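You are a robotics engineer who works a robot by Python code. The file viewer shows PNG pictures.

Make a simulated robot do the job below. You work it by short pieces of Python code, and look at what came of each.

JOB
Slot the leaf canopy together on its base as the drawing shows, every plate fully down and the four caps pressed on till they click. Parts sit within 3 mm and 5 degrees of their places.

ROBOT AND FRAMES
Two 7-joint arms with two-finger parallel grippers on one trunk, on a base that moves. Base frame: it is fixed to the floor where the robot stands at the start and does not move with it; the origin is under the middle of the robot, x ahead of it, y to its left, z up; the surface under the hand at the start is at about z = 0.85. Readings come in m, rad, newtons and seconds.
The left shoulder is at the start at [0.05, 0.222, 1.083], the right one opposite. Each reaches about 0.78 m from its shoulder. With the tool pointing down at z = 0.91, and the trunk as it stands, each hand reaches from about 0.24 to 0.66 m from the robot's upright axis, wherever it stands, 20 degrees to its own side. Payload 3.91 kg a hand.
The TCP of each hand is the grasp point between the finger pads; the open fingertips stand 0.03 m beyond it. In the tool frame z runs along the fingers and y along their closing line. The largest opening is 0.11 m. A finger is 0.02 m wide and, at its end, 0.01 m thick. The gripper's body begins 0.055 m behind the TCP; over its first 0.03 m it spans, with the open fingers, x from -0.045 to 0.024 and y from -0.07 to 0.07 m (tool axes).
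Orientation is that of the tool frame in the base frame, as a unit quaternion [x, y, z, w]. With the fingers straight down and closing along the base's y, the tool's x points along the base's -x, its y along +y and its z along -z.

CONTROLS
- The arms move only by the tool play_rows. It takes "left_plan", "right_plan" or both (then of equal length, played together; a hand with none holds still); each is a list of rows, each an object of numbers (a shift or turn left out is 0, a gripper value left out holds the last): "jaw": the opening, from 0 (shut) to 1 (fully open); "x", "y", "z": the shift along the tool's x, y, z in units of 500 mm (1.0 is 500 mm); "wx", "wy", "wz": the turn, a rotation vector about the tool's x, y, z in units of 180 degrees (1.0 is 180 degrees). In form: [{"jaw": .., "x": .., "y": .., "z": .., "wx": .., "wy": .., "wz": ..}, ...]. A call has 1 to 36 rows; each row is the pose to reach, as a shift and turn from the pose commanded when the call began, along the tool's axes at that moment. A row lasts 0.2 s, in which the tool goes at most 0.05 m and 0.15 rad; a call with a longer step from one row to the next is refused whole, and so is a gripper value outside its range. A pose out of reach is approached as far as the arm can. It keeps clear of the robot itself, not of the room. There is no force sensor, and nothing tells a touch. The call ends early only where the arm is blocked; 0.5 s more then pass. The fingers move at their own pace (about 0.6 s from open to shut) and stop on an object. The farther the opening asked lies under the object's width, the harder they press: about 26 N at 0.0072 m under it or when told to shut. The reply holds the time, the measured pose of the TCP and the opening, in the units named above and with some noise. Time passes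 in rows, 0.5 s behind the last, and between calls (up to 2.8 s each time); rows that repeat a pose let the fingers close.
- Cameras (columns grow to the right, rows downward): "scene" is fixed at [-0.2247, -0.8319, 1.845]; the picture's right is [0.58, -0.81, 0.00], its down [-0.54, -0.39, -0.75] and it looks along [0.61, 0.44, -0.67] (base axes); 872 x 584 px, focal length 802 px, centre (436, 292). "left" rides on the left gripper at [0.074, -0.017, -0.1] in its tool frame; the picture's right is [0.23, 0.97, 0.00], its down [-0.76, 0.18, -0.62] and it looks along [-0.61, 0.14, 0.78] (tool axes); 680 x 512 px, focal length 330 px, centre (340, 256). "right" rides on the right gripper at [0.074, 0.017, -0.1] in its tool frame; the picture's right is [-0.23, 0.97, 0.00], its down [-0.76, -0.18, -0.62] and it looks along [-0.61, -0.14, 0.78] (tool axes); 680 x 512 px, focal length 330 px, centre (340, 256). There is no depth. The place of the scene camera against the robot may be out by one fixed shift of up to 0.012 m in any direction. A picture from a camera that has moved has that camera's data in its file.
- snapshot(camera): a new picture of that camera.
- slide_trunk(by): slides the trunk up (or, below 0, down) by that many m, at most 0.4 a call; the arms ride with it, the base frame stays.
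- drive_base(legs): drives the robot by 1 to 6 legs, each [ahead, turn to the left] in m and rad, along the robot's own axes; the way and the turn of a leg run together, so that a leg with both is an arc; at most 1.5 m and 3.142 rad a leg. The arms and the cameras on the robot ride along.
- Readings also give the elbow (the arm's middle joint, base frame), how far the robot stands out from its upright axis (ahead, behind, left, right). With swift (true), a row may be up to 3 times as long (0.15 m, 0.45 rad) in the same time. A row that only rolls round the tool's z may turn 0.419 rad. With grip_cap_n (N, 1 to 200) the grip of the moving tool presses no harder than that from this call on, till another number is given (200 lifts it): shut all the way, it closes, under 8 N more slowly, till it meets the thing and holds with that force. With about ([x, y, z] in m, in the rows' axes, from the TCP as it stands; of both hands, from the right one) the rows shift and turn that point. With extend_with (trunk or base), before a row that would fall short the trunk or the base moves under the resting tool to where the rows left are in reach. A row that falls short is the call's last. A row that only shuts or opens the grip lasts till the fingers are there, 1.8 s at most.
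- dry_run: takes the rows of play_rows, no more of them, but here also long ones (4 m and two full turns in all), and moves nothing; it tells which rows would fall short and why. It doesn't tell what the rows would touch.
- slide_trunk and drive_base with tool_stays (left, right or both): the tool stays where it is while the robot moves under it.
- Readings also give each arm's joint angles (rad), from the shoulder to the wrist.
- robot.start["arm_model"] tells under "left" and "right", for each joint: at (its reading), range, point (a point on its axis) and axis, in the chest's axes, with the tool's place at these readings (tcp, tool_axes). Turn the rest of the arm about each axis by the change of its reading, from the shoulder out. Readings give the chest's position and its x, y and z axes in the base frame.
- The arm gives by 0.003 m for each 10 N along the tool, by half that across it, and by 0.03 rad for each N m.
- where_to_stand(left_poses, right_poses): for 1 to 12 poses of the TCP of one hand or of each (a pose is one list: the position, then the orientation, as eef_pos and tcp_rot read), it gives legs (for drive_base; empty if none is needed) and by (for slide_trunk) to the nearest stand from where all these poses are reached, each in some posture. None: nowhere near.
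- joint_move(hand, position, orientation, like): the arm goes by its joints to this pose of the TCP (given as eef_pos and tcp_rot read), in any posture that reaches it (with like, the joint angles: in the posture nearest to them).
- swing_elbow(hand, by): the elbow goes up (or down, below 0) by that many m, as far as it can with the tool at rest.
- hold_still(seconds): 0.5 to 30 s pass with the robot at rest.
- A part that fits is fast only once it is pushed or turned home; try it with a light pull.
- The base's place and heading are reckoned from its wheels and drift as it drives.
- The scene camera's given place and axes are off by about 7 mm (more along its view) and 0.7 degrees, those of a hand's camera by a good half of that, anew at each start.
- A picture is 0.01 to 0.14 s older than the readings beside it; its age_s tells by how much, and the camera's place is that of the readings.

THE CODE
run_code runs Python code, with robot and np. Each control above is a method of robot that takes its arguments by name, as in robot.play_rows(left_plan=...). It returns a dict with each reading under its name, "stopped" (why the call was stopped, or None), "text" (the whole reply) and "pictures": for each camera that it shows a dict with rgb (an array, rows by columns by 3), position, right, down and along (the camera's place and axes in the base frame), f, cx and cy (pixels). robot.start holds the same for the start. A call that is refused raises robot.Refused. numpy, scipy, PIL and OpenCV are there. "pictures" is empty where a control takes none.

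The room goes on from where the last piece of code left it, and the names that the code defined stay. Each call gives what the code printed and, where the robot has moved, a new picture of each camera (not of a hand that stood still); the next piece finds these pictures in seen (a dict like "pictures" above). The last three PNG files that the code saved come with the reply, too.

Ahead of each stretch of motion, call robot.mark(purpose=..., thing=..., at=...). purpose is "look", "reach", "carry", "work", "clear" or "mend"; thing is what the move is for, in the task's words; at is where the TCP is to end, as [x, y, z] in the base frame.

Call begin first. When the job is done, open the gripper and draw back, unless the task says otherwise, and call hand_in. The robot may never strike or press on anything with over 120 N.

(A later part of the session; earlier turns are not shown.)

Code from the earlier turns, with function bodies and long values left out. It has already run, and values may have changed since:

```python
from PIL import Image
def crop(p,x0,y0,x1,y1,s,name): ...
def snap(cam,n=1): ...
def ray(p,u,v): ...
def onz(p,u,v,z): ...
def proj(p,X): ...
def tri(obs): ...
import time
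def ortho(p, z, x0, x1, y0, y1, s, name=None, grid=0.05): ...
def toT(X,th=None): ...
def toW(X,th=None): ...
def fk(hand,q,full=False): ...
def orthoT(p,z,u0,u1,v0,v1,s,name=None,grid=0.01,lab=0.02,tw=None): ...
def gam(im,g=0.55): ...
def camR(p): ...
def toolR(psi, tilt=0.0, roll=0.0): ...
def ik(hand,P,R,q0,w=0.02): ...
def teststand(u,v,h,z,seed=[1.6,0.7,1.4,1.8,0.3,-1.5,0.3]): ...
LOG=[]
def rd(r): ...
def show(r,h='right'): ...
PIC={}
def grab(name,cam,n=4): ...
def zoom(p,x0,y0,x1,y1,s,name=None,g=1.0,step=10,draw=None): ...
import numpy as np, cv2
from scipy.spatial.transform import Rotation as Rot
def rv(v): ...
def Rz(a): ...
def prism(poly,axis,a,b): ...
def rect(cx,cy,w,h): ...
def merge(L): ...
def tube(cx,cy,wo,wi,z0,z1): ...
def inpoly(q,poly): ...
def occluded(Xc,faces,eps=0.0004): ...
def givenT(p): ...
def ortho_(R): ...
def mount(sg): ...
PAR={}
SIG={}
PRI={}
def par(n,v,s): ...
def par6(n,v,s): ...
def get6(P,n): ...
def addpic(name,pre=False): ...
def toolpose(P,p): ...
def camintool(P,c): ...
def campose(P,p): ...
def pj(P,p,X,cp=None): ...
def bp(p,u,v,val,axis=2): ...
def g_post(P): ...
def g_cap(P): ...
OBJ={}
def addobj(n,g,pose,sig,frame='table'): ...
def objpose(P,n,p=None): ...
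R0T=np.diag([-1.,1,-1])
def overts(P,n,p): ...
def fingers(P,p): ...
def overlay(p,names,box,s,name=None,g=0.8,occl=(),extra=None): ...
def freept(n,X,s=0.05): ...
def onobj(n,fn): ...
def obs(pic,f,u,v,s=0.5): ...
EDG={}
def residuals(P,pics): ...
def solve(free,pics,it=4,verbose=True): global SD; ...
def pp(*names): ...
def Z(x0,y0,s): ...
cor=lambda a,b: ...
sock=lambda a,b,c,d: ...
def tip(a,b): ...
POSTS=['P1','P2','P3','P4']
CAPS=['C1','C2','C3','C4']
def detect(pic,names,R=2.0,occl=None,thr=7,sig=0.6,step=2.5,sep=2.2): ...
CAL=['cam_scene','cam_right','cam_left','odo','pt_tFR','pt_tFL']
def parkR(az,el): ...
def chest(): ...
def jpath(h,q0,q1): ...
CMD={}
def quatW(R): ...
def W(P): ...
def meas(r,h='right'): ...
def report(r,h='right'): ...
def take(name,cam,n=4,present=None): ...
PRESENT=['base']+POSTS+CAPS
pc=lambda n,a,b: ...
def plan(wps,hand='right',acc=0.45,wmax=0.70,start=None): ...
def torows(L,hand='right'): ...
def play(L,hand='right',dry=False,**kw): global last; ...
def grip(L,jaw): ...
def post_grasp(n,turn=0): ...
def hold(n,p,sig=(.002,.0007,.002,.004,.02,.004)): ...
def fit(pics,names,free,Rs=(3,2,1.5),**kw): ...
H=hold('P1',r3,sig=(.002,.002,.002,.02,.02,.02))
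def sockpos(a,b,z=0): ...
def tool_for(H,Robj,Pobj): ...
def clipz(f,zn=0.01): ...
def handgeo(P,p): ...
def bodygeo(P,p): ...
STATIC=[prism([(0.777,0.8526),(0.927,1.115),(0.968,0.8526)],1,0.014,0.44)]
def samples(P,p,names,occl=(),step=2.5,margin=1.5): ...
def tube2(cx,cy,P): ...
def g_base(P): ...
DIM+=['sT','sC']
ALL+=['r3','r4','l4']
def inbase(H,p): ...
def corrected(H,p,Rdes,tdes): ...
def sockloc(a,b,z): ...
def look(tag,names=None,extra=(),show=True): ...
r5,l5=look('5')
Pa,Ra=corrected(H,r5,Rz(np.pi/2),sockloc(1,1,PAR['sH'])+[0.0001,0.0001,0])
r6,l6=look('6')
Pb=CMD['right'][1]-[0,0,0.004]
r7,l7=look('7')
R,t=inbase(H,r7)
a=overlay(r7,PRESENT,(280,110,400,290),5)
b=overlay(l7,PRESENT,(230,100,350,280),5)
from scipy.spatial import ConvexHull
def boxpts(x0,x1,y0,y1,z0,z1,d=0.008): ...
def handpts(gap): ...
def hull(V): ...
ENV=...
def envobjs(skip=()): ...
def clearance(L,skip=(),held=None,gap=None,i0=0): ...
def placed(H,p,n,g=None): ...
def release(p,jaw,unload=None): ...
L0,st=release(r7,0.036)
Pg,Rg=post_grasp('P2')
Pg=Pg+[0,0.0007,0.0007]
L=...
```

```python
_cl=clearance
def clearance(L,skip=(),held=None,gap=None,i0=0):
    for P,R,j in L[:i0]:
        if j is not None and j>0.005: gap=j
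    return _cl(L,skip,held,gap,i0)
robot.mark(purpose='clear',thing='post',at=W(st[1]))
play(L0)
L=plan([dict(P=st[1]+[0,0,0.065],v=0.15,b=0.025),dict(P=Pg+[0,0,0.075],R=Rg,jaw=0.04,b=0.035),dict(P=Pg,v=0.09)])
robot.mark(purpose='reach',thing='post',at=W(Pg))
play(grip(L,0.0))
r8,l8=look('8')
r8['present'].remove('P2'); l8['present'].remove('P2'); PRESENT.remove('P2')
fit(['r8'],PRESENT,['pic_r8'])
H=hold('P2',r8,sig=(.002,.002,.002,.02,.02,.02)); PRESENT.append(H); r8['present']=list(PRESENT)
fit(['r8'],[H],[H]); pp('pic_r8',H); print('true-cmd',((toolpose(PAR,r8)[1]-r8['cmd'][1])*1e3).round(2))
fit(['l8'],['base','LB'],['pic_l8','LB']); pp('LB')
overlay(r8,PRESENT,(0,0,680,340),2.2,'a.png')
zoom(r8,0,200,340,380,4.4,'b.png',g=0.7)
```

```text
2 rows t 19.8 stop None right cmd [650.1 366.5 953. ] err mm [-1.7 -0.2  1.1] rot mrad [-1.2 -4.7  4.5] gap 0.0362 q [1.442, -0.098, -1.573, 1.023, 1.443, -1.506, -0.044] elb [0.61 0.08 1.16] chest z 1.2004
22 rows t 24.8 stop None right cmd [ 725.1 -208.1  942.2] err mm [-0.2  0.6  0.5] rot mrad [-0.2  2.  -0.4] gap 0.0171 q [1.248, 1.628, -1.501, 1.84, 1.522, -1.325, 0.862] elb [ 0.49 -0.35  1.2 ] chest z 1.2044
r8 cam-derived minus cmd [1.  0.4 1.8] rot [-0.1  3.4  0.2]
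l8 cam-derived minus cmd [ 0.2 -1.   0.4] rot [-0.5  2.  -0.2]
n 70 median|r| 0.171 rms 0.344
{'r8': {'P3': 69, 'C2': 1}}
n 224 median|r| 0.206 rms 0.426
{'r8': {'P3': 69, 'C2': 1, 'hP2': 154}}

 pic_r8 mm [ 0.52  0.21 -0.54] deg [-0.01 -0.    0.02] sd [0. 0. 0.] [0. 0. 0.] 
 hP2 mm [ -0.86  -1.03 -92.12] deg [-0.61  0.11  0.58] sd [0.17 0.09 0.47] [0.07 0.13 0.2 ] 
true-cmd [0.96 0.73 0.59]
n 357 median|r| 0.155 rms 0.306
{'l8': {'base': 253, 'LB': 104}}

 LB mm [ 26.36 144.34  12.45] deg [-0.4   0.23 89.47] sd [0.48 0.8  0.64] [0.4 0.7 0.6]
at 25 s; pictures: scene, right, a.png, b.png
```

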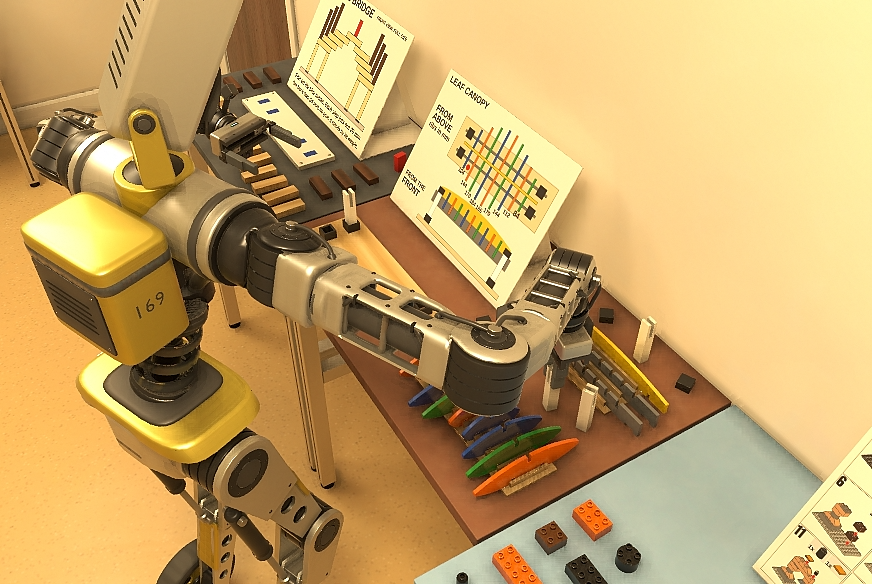

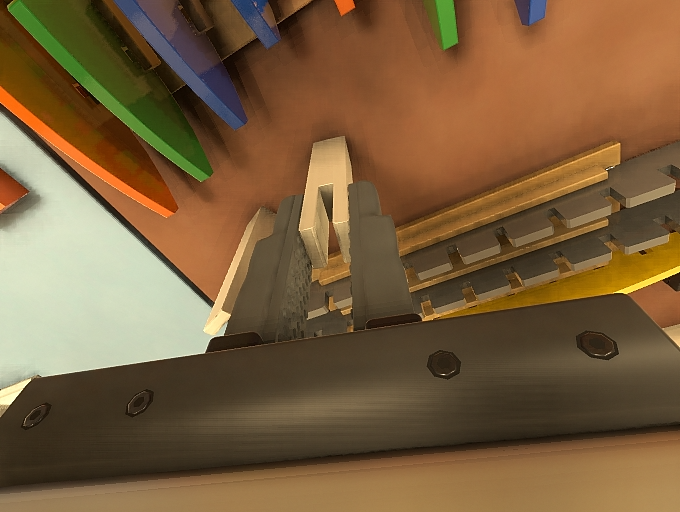

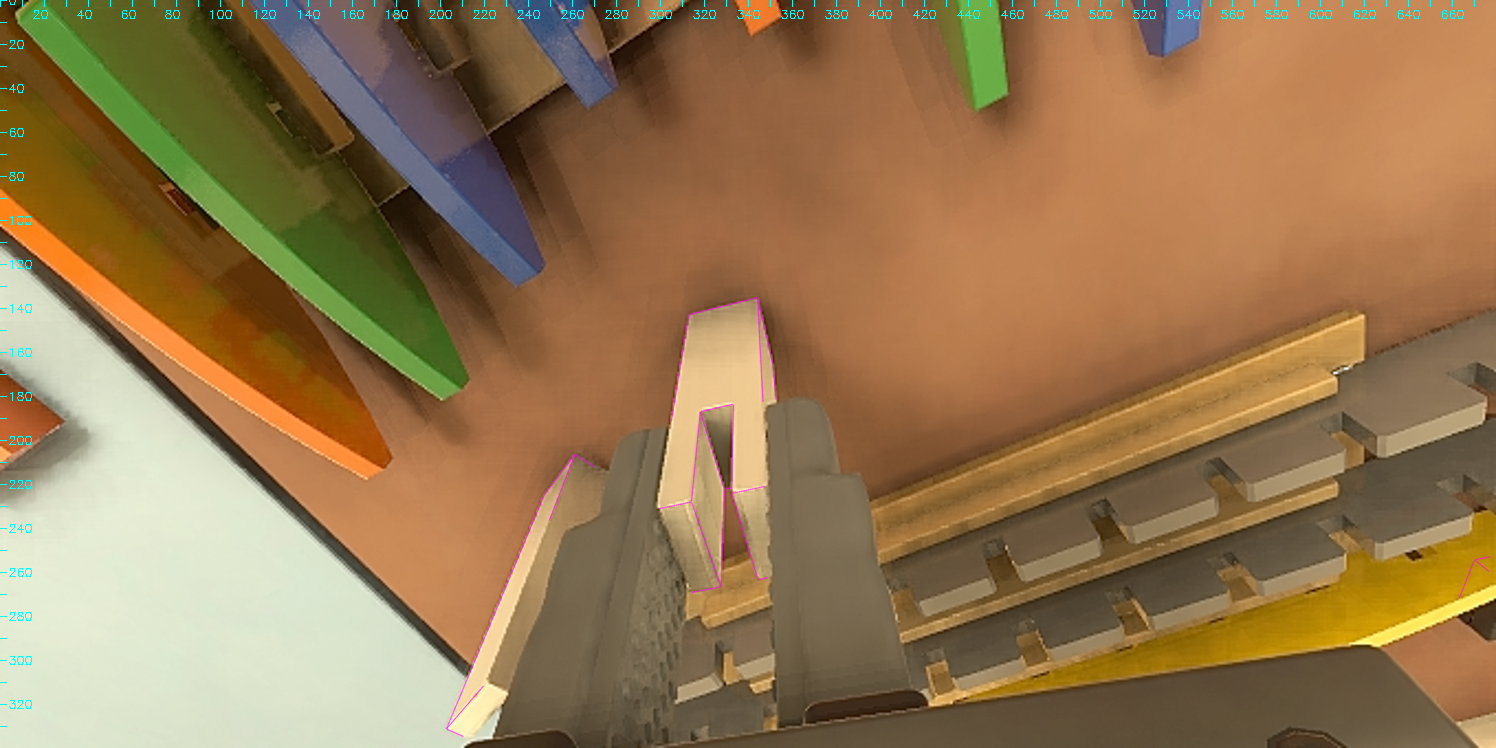

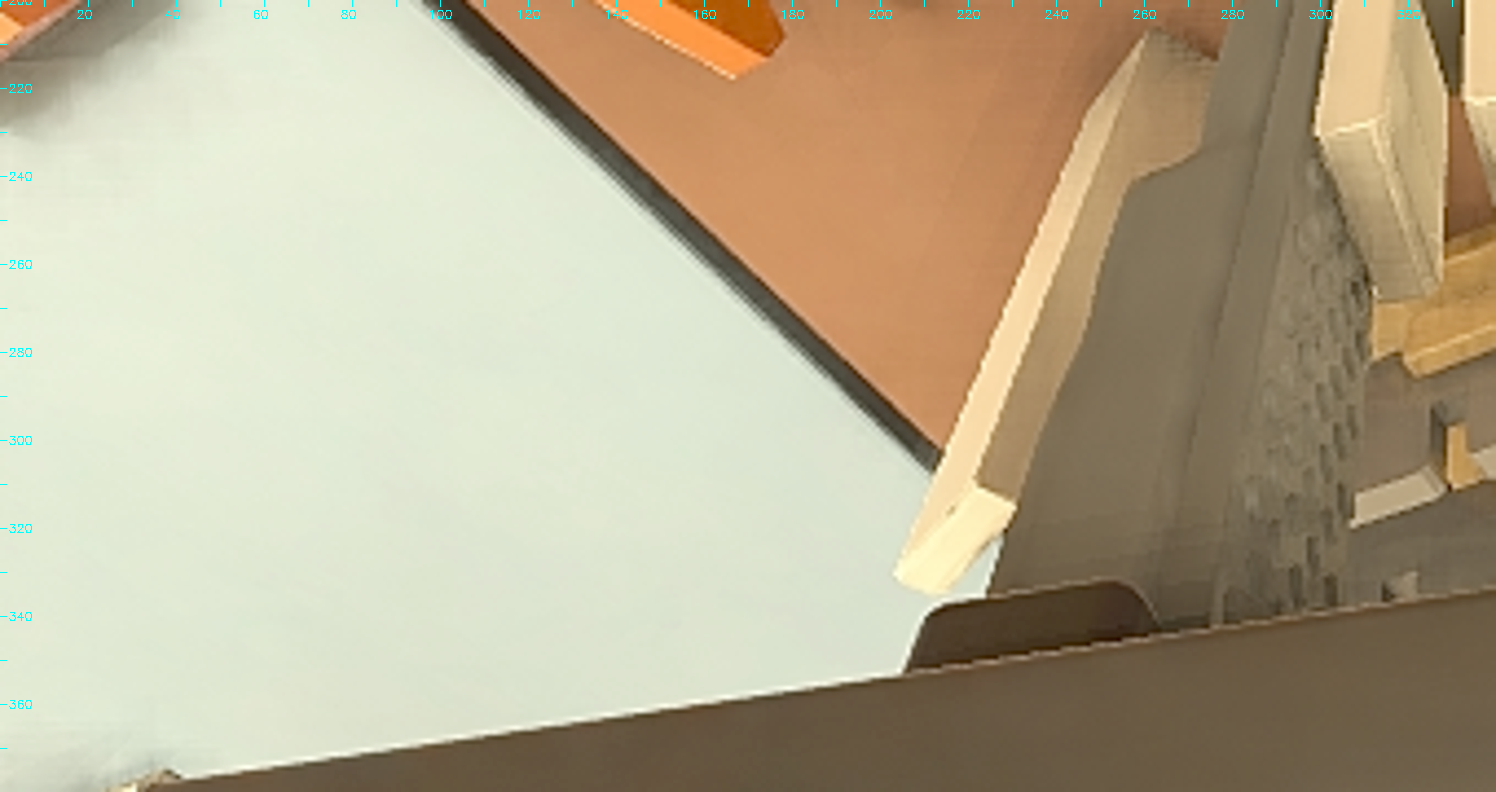

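```python
PAR['bH']=0.0118;PAR['sH']=0.0171; PRI['bH']=0.012; SIG['bH']=0.0001; PRI['sH']=0.017
def basepose(Rloc,tloc):
    Rb,tb=objpose(PAR,'base'); return Rb@Rloc,Rb@np.asarray(tloc)+tb
def carry_plan(Pt,Rt,lift,over=0.03,via=(),vl=0.12,bl=0.03):
    P0=CMD['right'][1]
    return plan([dict(P=P0+[0,0,lift],v=vl,b=bl)]+list(via)+[dict(P=Pt+[0,0,over],R=Rt,b=min(0.025,over*0.8)),dict(P=Pt,v=0.05)])
def measure(tag,H,Rdes,tdes,extra=(),Rs=(3,2,1.5)):
    r,l=look(tag); pics=['r'+tag,'l'+tag]
    stat=[n for n in PRESENT if n!=H]
    fit(pics,stat,['pic_r'+tag,'pic_l'+tag],Rs=(3,2)) 
    fit(pics,PRESENT,['pic_r'+tag,'pic_l'+tag,H]+list(extra),Rs=Rs)
    R,t=inbase(H,r); print('OFFSET mm',((t-tdes)*1e3).round(2),'deg',np.degrees(Rot.from_matrix(R@Rdes.T).as_rotvec()).round(2),'true-cmd',((toolpose(PAR,r)[1]-r['cmd'][1])*1e3).round(2)); pp(H,*extra)
    return r,l
def views(r,l,Xw,hw=45,s=8,name='a.png',g=0.8):
    out=[]
    for p in(r,l):
        c=pj(PAR,p,Xw); out.append(overlay(p,p['present'],(int(c[0])-hw,int(c[1])-hw,int(c[0])+hw,int(c[1])+hw),s,g=g))
    Image.fromarray(np.hstack(out)).save(name)
PAR[H+'.a']*=0.5; PAR[H+'.y']*=0.5
Pt,Rt=tool_for(H,*basepose(Rz(np.pi/2),sockloc(-1,1,PAR['sH']+0.004)))
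Pt=Pt+[0.0003,0.0005,0]
L=carry_plan(Pt,Rt,0.085,over=0.035,via=[dict(P=[0.66,0.02,1.025],R=toolR(40),b=0.08)])
clearance(L,held=H,i0=3); play(L,dry=True)
```

```text
clear: part-ribs 1@3, part-base 4@23, fing-LB 16@23
23 rows; dry: every row is in reach
at 25 s; pictures: scene
```

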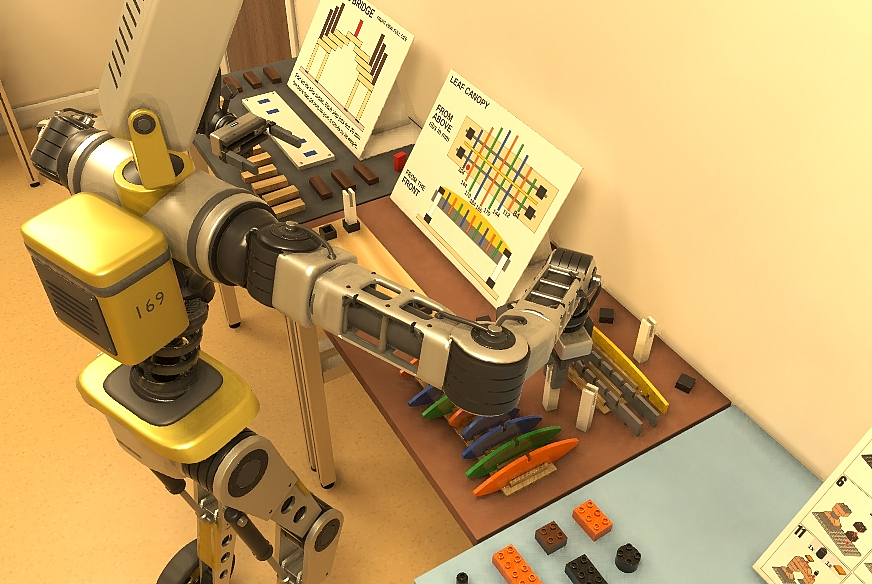

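```python
robot.mark(purpose='carry',thing='post',at=W(Pt))
play(L)
r9,l9=measure('9',H,Rz(np.pi/2),sockloc(-1,1,PAR['sH']))
views(r9,l9,sockpos(-1,1,0.02))
```

```text
23 rows t 29.9 stop None right cmd [598.3 368.4 975.9] err mm [-0.7  0.8 -1.8] rot mrad [ 4.2  0.3 -4.1] gap 0.0171 q [1.447, -0.103, -1.543, 1.187, 1.443, -1.557, 0.136] elb [0.62 0.08 1.17] chest z 1.2049
r9 cam-derived minus cmd [-1.2  2.1 -0.4] rot [ 2.7 -0.9 -4.9]
l9 cam-derived minus cmd [ 0.2 -1.   0.4] rot [-0.5  2.  -0.1]
n 815 median|r| 0.32 rms 0.586
{'r9': {'base': 280, 'LB': 189}, 'l9': {'base': 220, 'P4': 5, 'C1': 1, 'C4': 2, 'LB': 118}}
n 1021 median|r| 0.306 rms 0.541
{'r9': {'base': 280, 'LB': 189, 'hP2': 132}, 'l9': {'base': 222, 'P4': 4, 'C1': 1, 'C4': 1, 'LB': 117, 'hP2': 75}}
OFFSET mm [-0.12  2.44  3.89] deg [ 0.1  -0.56 -0.5 ] true-cmd [-1.21  1.97 -0.4 ]

 hP2 mm [ -1.    -0.85 -91.83] deg [-0.59  0.07  0.33] sd [0.12 0.09 0.2 ] [0.07 0.09 0.2 ]
at 30 s; pictures: scene, right, a.png
```

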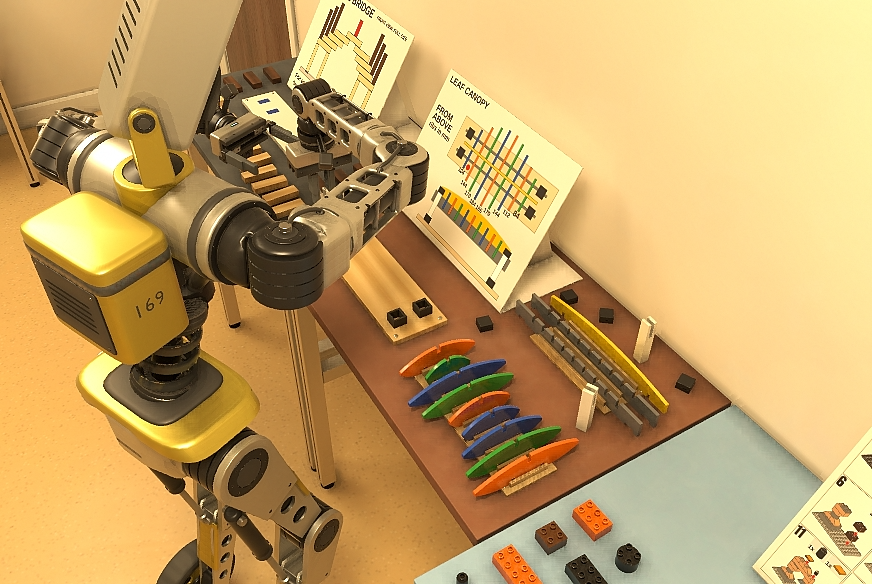

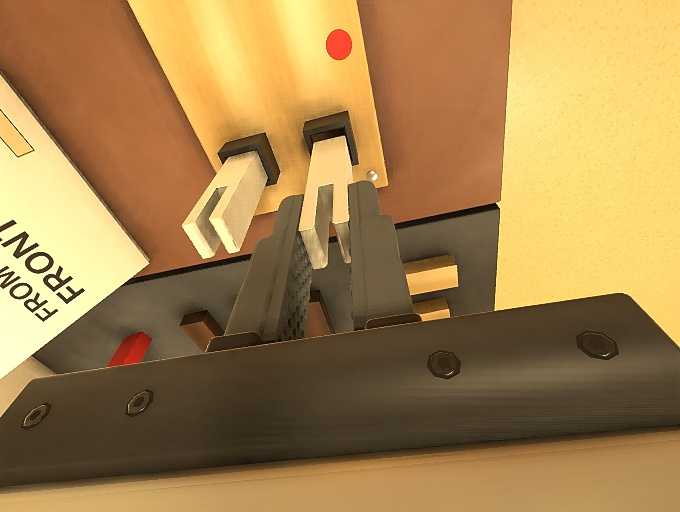

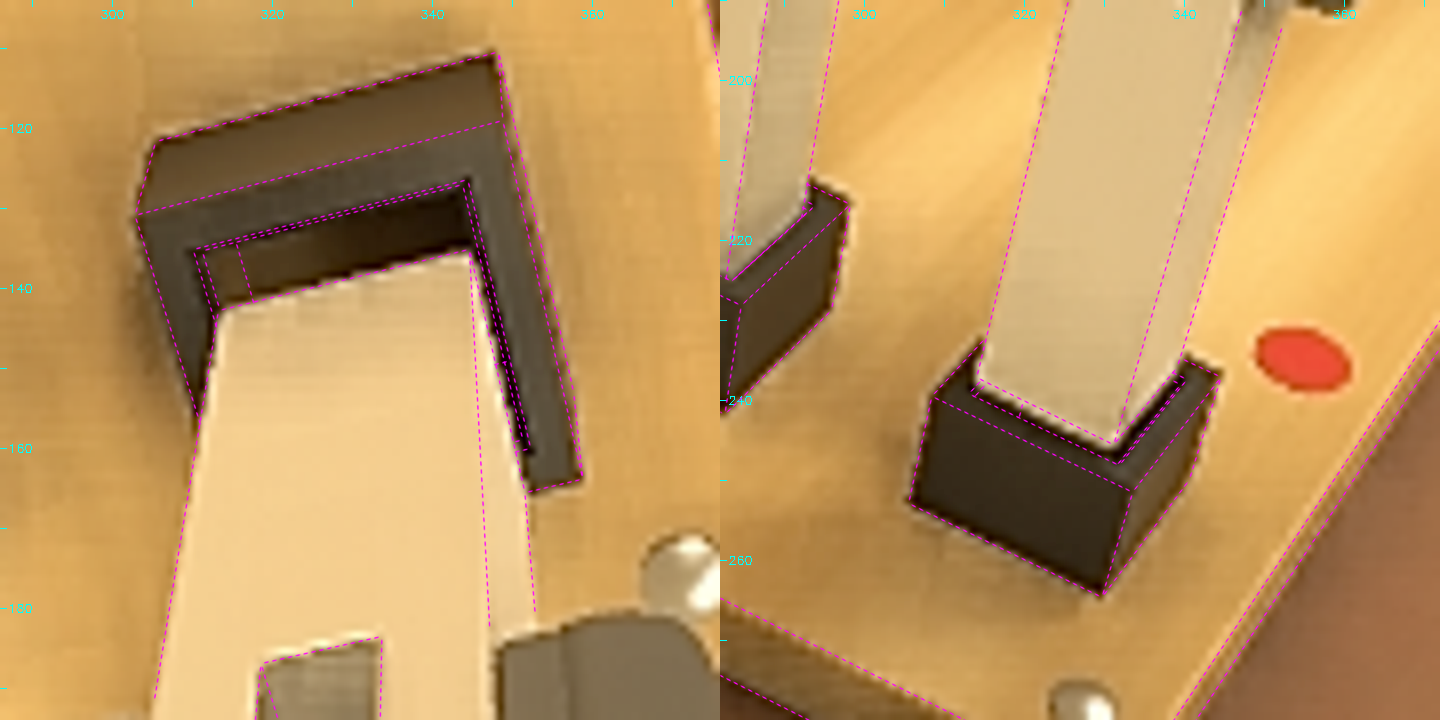

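```python
for n in('r6','r7','l6','l7'): EDG[n].pop('hP1',None)
ALL+=['r5','l5','r6','r8','l8','r9','l9']
FREE=CAL+DIM+['base']+POSTS+CAPS+['pic_'+n for n in ALL]+['hP1','hP2','LB']
t0=time.time(); solve(FREE,ALL,it=2); print(time.time()-t0)
pp('cam_right','cam_left','base','LB','P3','P4',H);pp(*DIM,'cam_right.f','cam_left.f')
R,t=inbase(H,r9); print((t-sockloc(-1,1,PAR['sH']))*1e3)
Pn,Rn=corrected(H,r9,Rz(np.pi/2),sockloc(-1,1,PAR['sH']+0.0012))
robot.mark(purpose='carry',thing='post',at=W(Pn-[0,0,0.018]))
play(plan([dict(P=Pn,R=Rn,v=0.015)]))
r10,l10=measure('10',H,Rz(np.pi/2),sockloc(-1,1,PAR['sH']))
views(r10,l10,sockpos(-1,1,0.02))
```

```text
n 6951 median|r| 0.186 rms 0.381
6.283679246902466

 cam_right mm [ 4.1  -1.18  8.2 ] deg [ 0.36 -0.24 -0.1 ] sd [0.2  0.48 0.59] [0.05 0.05 0.04] 
 cam_left mm [-6.18  2.44  3.79] deg [0.43 0.34 0.47] sd [0.55 0.55 1.02] [0.05 0.05 0.05] 
 base mm [625.44 223.06   0.  ] deg [0.   0.   0.36] sd [0.29 0.27 0.  ] [0.   0.   0.04] 
 LB mm [ 26.47 144.74  12.22] deg [-0.37 -0.2  89.69] sd [0.14 0.25 0.19] [0.12 0.13 0.19] 
 P3 mm [ 746.49 -269.34    0.  ] deg [  0.   0. -66.] sd [0.53 0.46 0.  ] [0.   0.   0.34] 
 P4 mm [ 924.17 -200.89    0.  ] deg [ 0.    0.   89.43] sd [0.69 0.45 0.  ] [0.   0.   0.81] 
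 hP2 mm [ -0.71  -1.05 -91.93] deg [-0.66  0.01  0.47] sd [0.41 0.22 0.58] [0.06 0.08 0.15] 
zt 850.42 (0.53); bL 370.34 (0.49); bW 109.60 (0.14); bH 11.27 (0.06); sU 26.12 (0.04); sV 144.41 (0.21); sO 26.52 (0.05); sI 18.87 (0.12); sH 18.18 (0.08); pW 18.04 (0.03); pH 88.97 (0.17); pS 6.57 (0.03); pD 31.48 (0.11); cW 24.21 (0.08); cH 14.33 (0.16); fZ 30.24 (0.92); fG 0.76 (0.36); sT 19.71 (0.15); sC 0.81 (0.25); cam_right.f 0.38 (1.40); cam_left.f -2.91 (2.05); 
[0.0704 2.4679 3.0601]
1 rows t 30.4 stop None right cmd [599.1 366.4 974.1] err mm [-0.7  0.8 -1.2] rot mrad [ 2.  -3.8 -4.6] gap 0.0171 q [1.442, -0.098, -1.545, 1.187, 1.447, -1.56, 0.122] elb [0.61 0.08 1.17] chest z 1.2049
r10 cam-derived minus cmd [-0.7  1.2 -1.2] rot [ 0.9 -5.8 -3.1]
l10 cam-derived minus cmd [ 0.3 -1.   0.4] rot [-0.5  2.1 -0.2]
n 817 median|r| 0.203 rms 0.494
{'r10': {'base': 311, 'LB': 182}, 'l10': {'base': 204, 'P4': 3, 'C1': 1, 'LB': 116}}
n 999 median|r| 0.21 rms 0.442
{'r10': {'base': 307, 'LB': 182, 'hP2': 118}, 'l10': {'base': 201, 'P4': 3, 'C1': 1, 'LB': 116, 'hP2': 71}}
OFFSET mm [ 0.42 -0.64  0.83] deg [-0.05 -0.22 -0.05] true-cmd [-0.52  1.21 -1.65]

 hP2 mm [ -0.68  -0.95 -91.72] deg [-0.64 -0.1   0.28] sd [0.25 0.11 0.21] [0.08 0.18 0.21]
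at 30 s; pictures: scene, a.png
```

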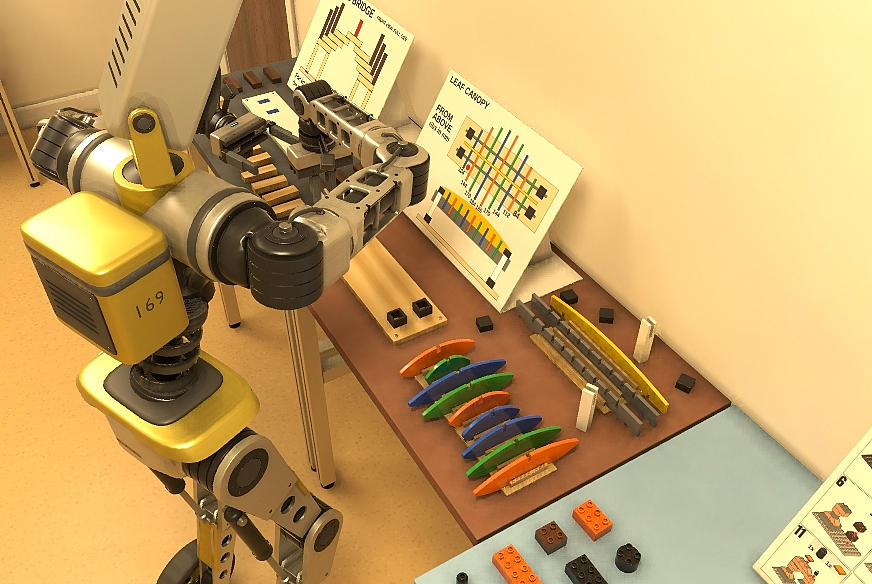

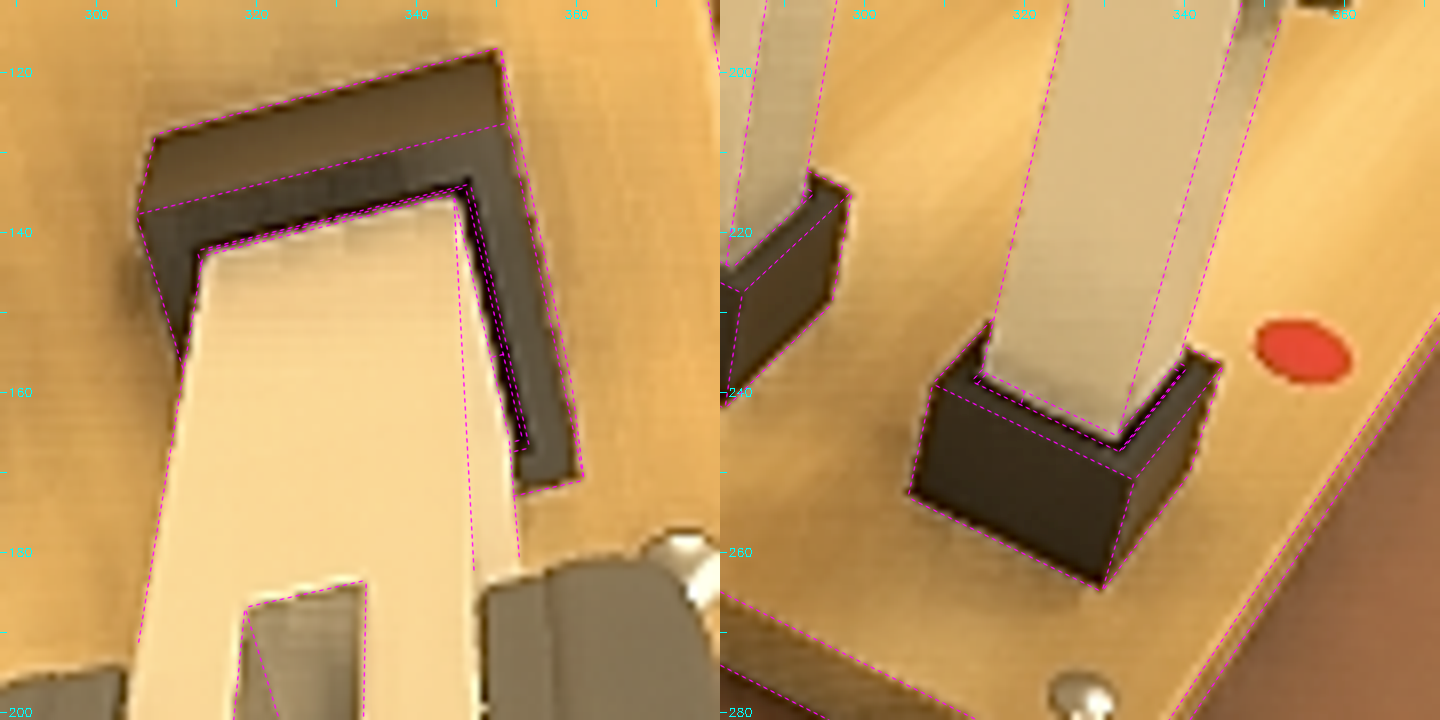

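```python
def insert_post(H,p,a,b,Rd,tag,press=0.0035):
    R,t=inbase(H,p); off=t-sockloc(a,b,PAR['sH'])
    Pa,Ra=corrected(H,p,Rd,sockloc(a,b,PAR['sH'])+[off[0]*0.15,off[1]*0.15,0.0002])
    Pb=Pa-[0,0,PAR['bH']+PAR['sH']-0.0122+press]
    robot.mark(purpose='work',thing='post',at=W(Pb+[0,0,press]))
    play(plan([dict(P=Pa,R=Ra,v=0.006),dict(P=Pb,v=0.025)]))
    r,l=measure(tag,H,Rd,sockloc(a,b,0.0122-PAR['bH']))
    views(r,l,sockpos(a,b,0.05),hw=70,s=5); return r,l
r11,l11=insert_post(H,r10,-1,1,Rz(np.pi/2),'11')
```

```text
5 rows t 31.7 stop None right cmd [599.1 366.8 952.7] err mm [-0.7 -0.8  2. ] rot mrad [ 3.3 -4.3 -2.6] gap 0.0171 q [1.408, -0.096, -1.559, 1.178, 1.424, -1.529, 0.113] elb [0.61 0.08 1.16] chest z 1.205
r11 cam-derived minus cmd [-0.8 -0.1  2.4] rot [ 5.8 -3.1 -5. ]
l11 cam-derived minus cmd [ 0.1 -1.1  0.6] rot [-0.5  1.7 -0.2]
n 885 median|r| 0.205 rms 0.555
{'r11': {'base': 343, 'LB': 201}, 'l11': {'base': 224, 'C1': 1, 'LB': 116}}
n 1034 median|r| 0.216 rms 0.448
{'r11': {'base': 331, 'LB': 200, 'hP2': 116}, 'l11': {'base': 217, 'C1': 1, 'LB': 113, 'hP2': 56}}
OFFSET mm [ 0.02 -0.64  0.34] deg [ 0.18  0.1  -0.07] true-cmd [-0.37  0.42  1.94]

 hP2 mm [ -0.86  -0.94 -91.66] deg [-0.66 -0.01  0.23] sd [0.28 0.14 0.21] [0.11 0.2  0.21]
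at 32 s; pictures: scene, right, a.png
```

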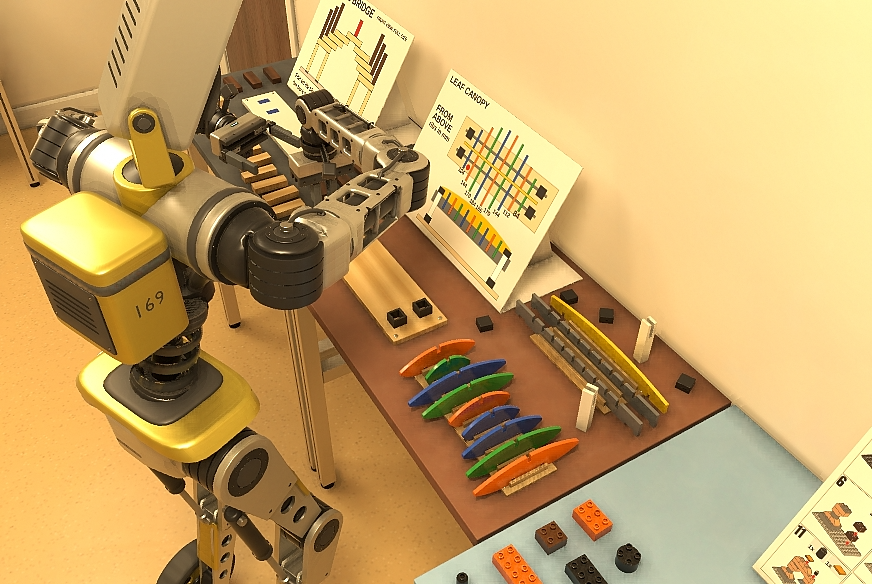

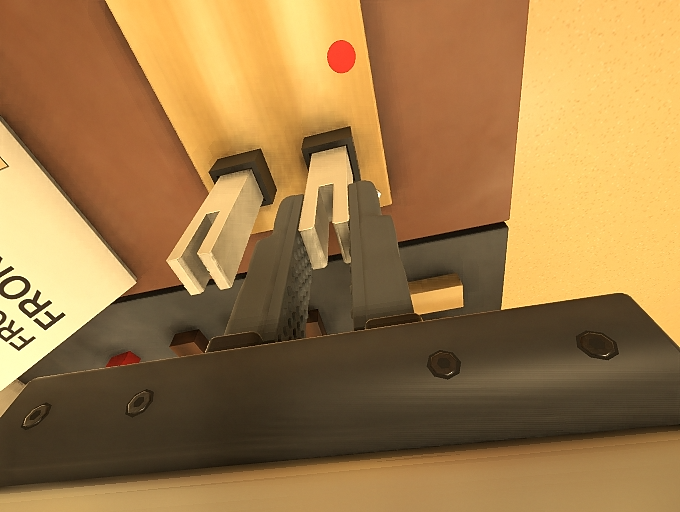

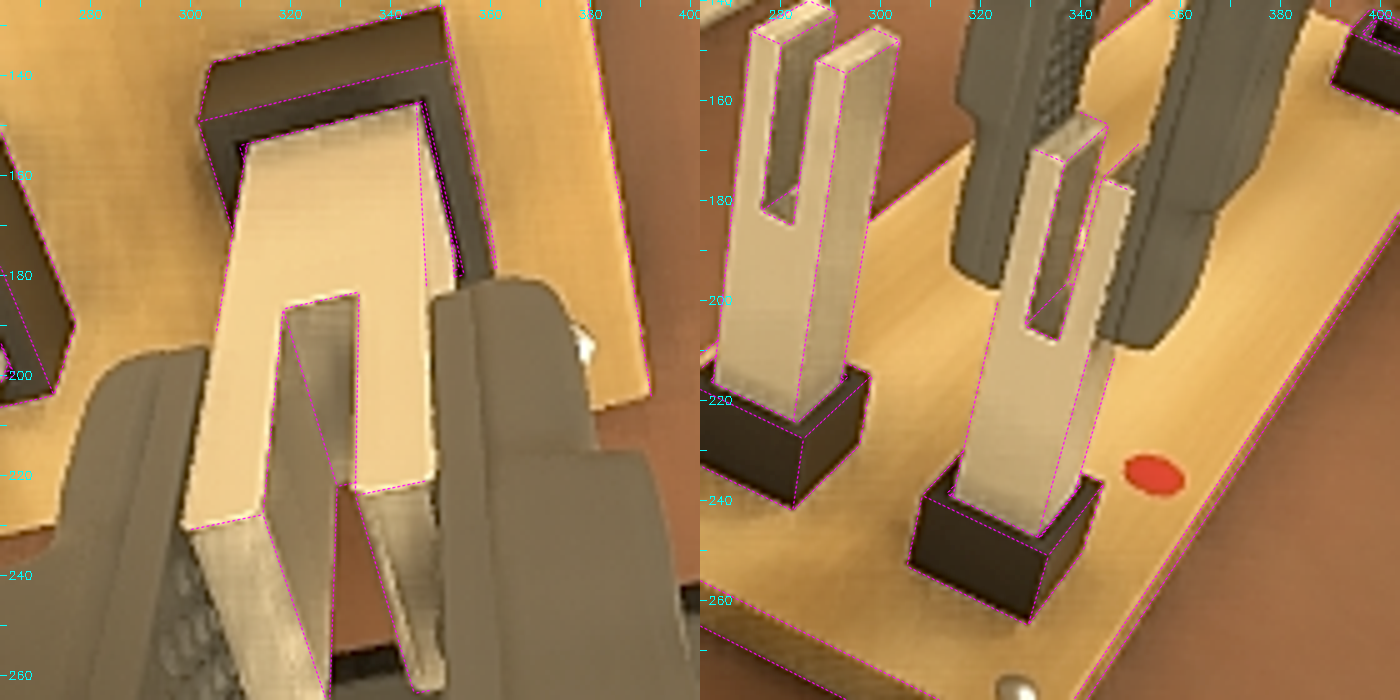

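```python
placed(H,r11,'LF')
L0,st=release(r11,0.036)
robot.mark(purpose='clear',thing='post',at=W(st[1]))
play(L0)
Rg=toolR(np.degrees(PAR['P4.c'])-90,10); C=np.array([PAR['P4.x'],PAR['P4.y'],PAR['zt']+PAR['pH']-0.013]); Pg=C-0.015*Rg[:,2]
L=plan([dict(P=st[1]+[0,0,0.065],v=0.15,b=0.025),dict(P=[0.70,0.0,1.02],R=toolR(35),jaw=0.04,b=0.1),dict(P=Pg+[-0.012,0,0.07],R=Rg,b=0.035),dict(P=Pg,v=0.08)])
clearance(L,i0=2); play(L,dry=True)
```

```text
2 rows t 32.3 stop None right cmd [599.1 366.8 954.1] err mm [-1.1 -0.2 -0. ] rot mrad [-3.4  0.  -0.9] gap 0.0362 q [1.407, -0.101, -1.56, 1.166, 1.428, -1.534, 0.106] elb [0.62 0.08 1.16] chest z 1.2048
clear: fing-LF 9@2, fing-P4 11@22, fing-LB 12@2
24 rows; dry: every row is in reach
at 32 s; pictures: scene, right
```

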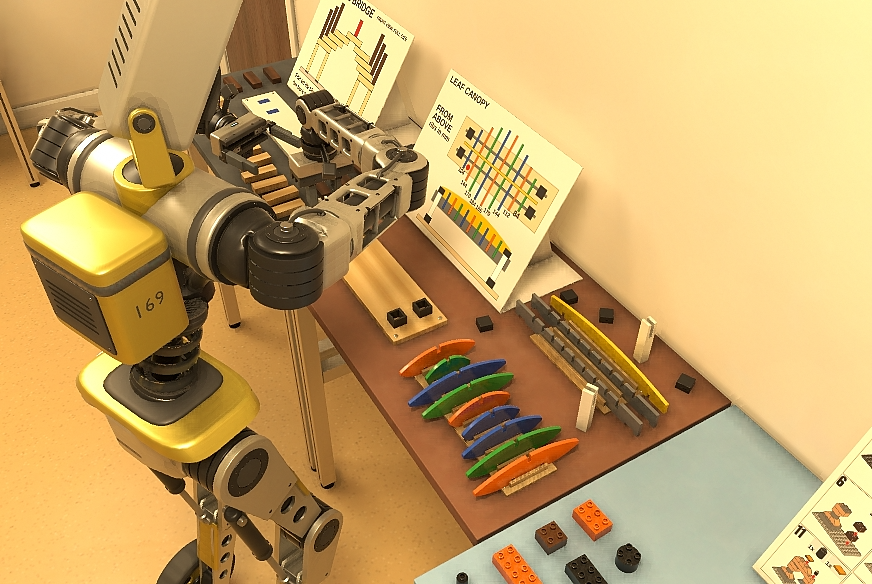

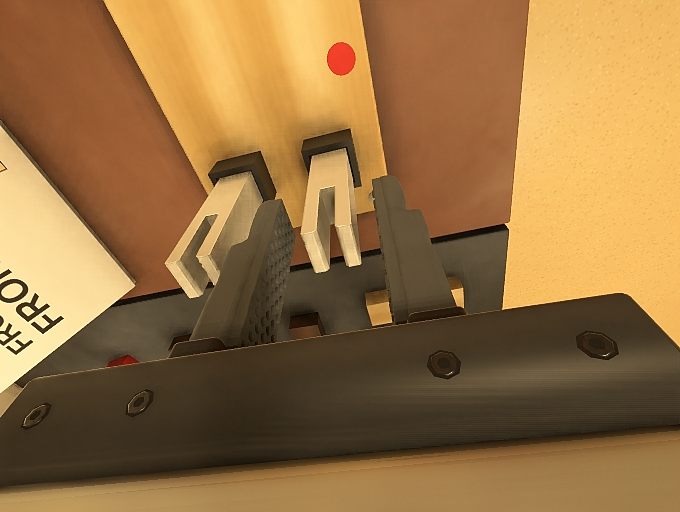

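```python
r12,l12=look('12'); fit(['r12','l12'],PRESENT,['pic_r12','pic_l12','LF','LB']); pp('LF','LB')
robot.mark(purpose='reach',thing='post',at=W(Pg))
play(L)
r13,l13=look('13')
fit(['r13'],PRESENT,['pic_r13','P4','C3','C4','C2'])
def intool(n,p):
    Ro,to=objpose(PAR,n,p); Rt,tt=toolpose(PAR,p); return R0T@Rt.T@Ro,R0T@Rt.T@(to-tt)
R,t=intool('P4',r13); print('contact point in hand',(t+R@[0,0,PAR['pH']-0.013])*1e3); pp('P4','C2','C3','C4','pic_r13')
overlay(r13,PRESENT,(0,0,680,340),2.2,'a.png')
```

```text
r12 cam-derived minus cmd [-0.3  1.  -0.5] rot [-2.6 -0.  -3.9]
l12 cam-derived minus cmd [ 0.3 -1.2  0.4] rot [-0.7  2.  -0.3]
n 1134 median|r| 0.209 rms 0.439
{'r12': {'base': 342, 'LB': 161, 'LF': 196}, 'l12': {'base': 219, 'C1': 8, 'LB': 107, 'LF': 101}}

 LF mm [-26.11 144.06  12.34] deg [-0.27 -0.02 90.05] sd [0.11 0.27 0.17] [0.09 0.2  0.16] 
 LB mm [ 26.56 144.83  12.25] deg [-0.45 -0.29 89.8 ] sd [0.16 0.16 0.12] [0.13 0.13 0.19] 
24 rows t 37.6 stop None right cmd [ 921.6 -200.9  941.2] err mm [-0.7 -0.2 -0.6] rot mrad [0.4 2.6 2.1] gap 0.0401 q [1.314, 1.091, -1.424, 0.948, 1.475, -1.271, 0.279] elb [ 0.6  -0.26  1.17] chest z 1.2043
r13 cam-derived minus cmd [-0.5  0.3  0.2] rot [-1.1  2.5  3.4]
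l13 cam-derived minus cmd [ 0.2 -1.   0.4] rot [-0.5  2.  -0.2]
n 272 median|r| 0.204 rms 0.552
{'r13': {'P4': 102, 'C3': 83, 'C4': 87}}
contact point in hand [  0.6515   0.2343 -14.9727]

 P4 mm [ 924.12 -200.61    0.  ] deg [ 0.    0.   89.15] sd [0.53 0.51 0.  ] [0.   0.   0.51] 
 C2 mm [893.8 -30.    0. ] deg [ 0.  0. -5.] sd [20. 20.  0.] [ 0.    0.   11.46] 
 C3 mm [936.46 -90.34   0.  ] deg [  0.     0.   -38.23] sd [0.56 0.53 0.  ] [0.   0.   0.39] 
 C4 mm [ 945.14 -283.86    0.  ] deg [ 0.    0.   24.22] sd [0.55 0.54 0.  ] [0.   0.   0.41] 
 pic_r13 mm [-0.03 -0.02  0.05] deg [-0.   0.1  0. ] sd [0.5  0.5  0.18] [0.06 0.06 0.07]
at 38 s; pictures: scene, right, a.png
```

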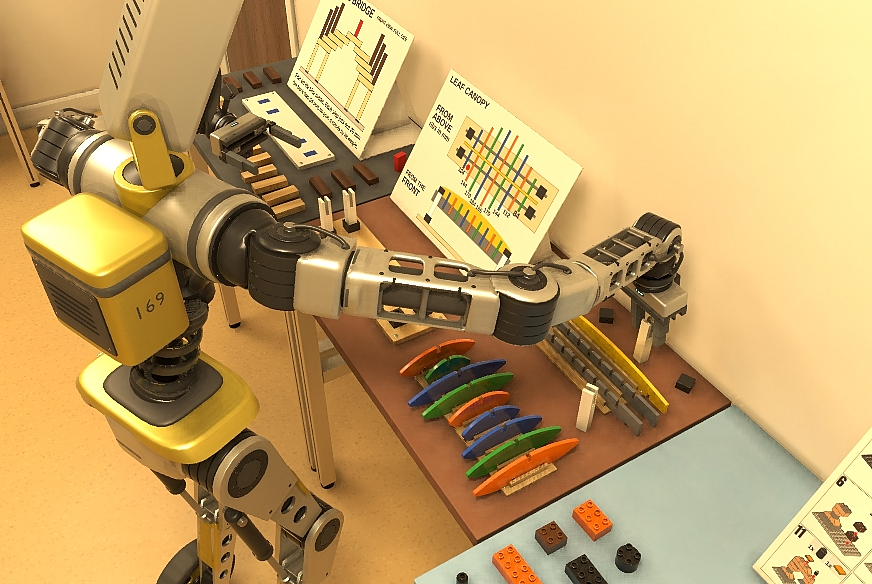

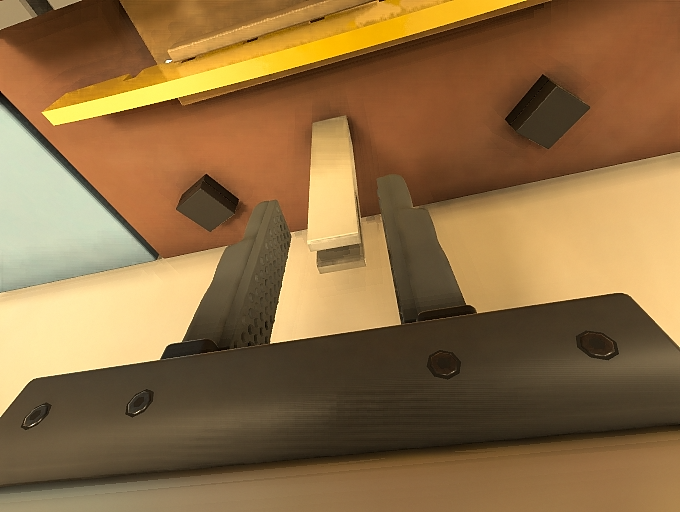

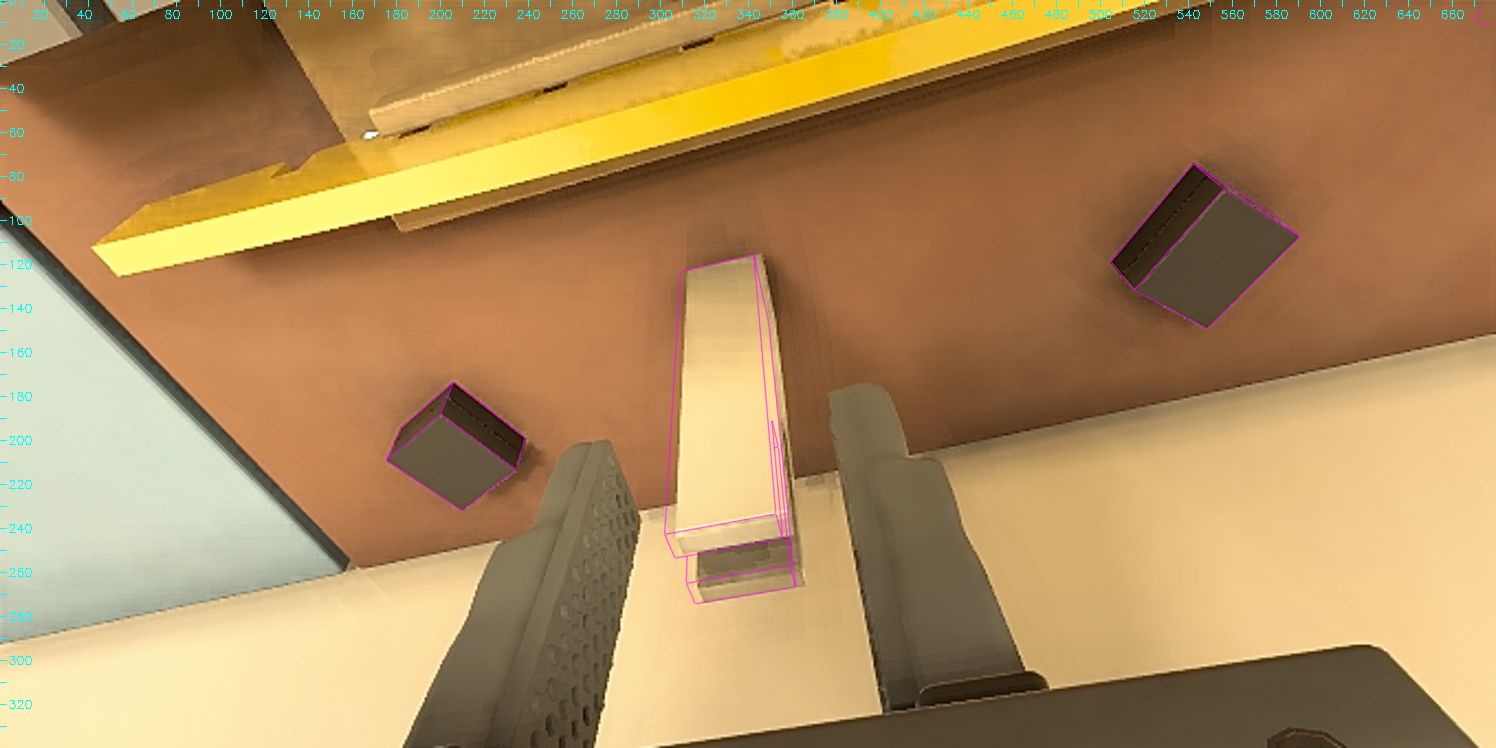

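```python
def setpose(n,**kw):
    for k,v in kw.items(): PAR[n+'.'+k]=v; PRI[n+'.'+k]=v
def commit(*names):
    for n in names:
        for k in 'xyzabc':
            if n+'.'+k in PAR: PRI[n+'.'+k]=PAR[n+'.'+k]
setpose('C2',x=0.9085,y=-0.0178,c=np.radians(-9.6)); commit('C1','C3','C4','P3','P4','LB','LF')
def gradimg(p):
    if '_g' not in p:
        I=cv2.GaussianBlur(p['rgb'].astype(np.float32),(0,0),0.8); p['_g']=(cv2.Sobel(I,cv2.CV_32F,1,0)/8,cv2.Sobel(I,cv2.CV_32F,0,1)/8)
    return p['_g']
def coarse(pics,n,grid,names=None):
    """grid: dict param -> offsets; picks the offsets with the strongest edges under the model's lines"""
    import itertools
    names=names or [n]; D=[]
    for pn in pics:
        p=PIC[pn]; Sm=samples(PAR,p,[x for x in names if x in p['present']],p['present'],step=2.0)
        for x in names:
            s=[o for o in Sm if o[0]==x]
            if s: D.append((p,x,*[np.array([o[k] for o in s]) for k in(1,2,3,5)],OBJ[x]['g'](PAR)[0]))
    keys=list(grid); base_=[PAR[n+'.'+k] for k in keys]; res=[]
    for off in itertools.product(*[grid[k] for k in keys]):
        for k,b,o in zip(keys,base_,off): PAR[n+'.'+k]=b+o
        sc=0
        for p,x,a,b,t,d,V in D:
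            R,tt=objpose(PAR,x,p); q=pj(PAR,p,(V[a]*(1-t[:,None])+V[b]*t[:,None])@R.T+tt)-0.5
            gx,gy=gradimg(p); mx=q[:,0].astype(np.float32)[None];my=q[:,1].astype(np.float32)[None]
            g=cv2.remap(gx,mx,my,cv2.INTER_LINEAR)[0]*(-d[:,1:2])+cv2.remap(gy,mx,my,cv2.INTER_LINEAR)[0]*d[:,0:1]
            sc+=np.sqrt(np.linalg.norm(g,axis=1)+1).sum()
        res.append((sc,off))
    sc,off=max(res,key=lambda t:t[0])
    for k,b,o in zip(keys,base_,off): PAR[n+'.'+k]=b+o
    print('coarse',n,{k:round(o*1e3,2) for k,o in zip(keys,off)})
G3=np.arange(-0.003,0.00301,0.0004)
coarse(['r13'],'P4',dict(x=G3,y=G3))
fit(['r13'],['P4','C3','C4'],['pic_r13','P4','C3','C4'],Rs=(2,1.5))
R,t=intool('P4',r13); print('contact point in hand',(t+R@[0,0,PAR['pH']-0.013])*1e3); pp('P4','C3','C4','pic_r13')
overlay(r13,PRESENT,(160,100,420,290),5,'a.png')
zoom(r13,495,60,605,160,10,'b.png',g=0.45)
```

```text
coarse P4 {'x': np.float64(-0.2), 'y': np.float64(1.8)}
n 354 median|r| 0.219 rms 0.507
{'r13': {'P4': 178, 'C3': 89, 'C4': 87}}
contact point in hand [  0.5825   2.0444 -14.8353]

 P4 mm [ 924.06 -198.77    0.  ] deg [ 0.    0.   89.13] sd [0.52 0.5  0.  ] [0.   0.   0.26] 
 C3 mm [936.41 -90.34   0.  ] deg [  0.     0.   -38.33] sd [0.54 0.52 0.  ] [0.   0.   0.37] 
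 C4 mm [ 945.07 -283.73    0.  ] deg [ 0.    0.   24.17] sd [0.54 0.53 0.  ] [0.   0.   0.41] 
 pic_r13 mm [ 0.   -0.   -0.07] deg [0.01 0.1  0.  ] sd [0.5  0.5  0.16] [0.05 0.05 0.07]
at 38 s; pictures: a.png, b.png
```

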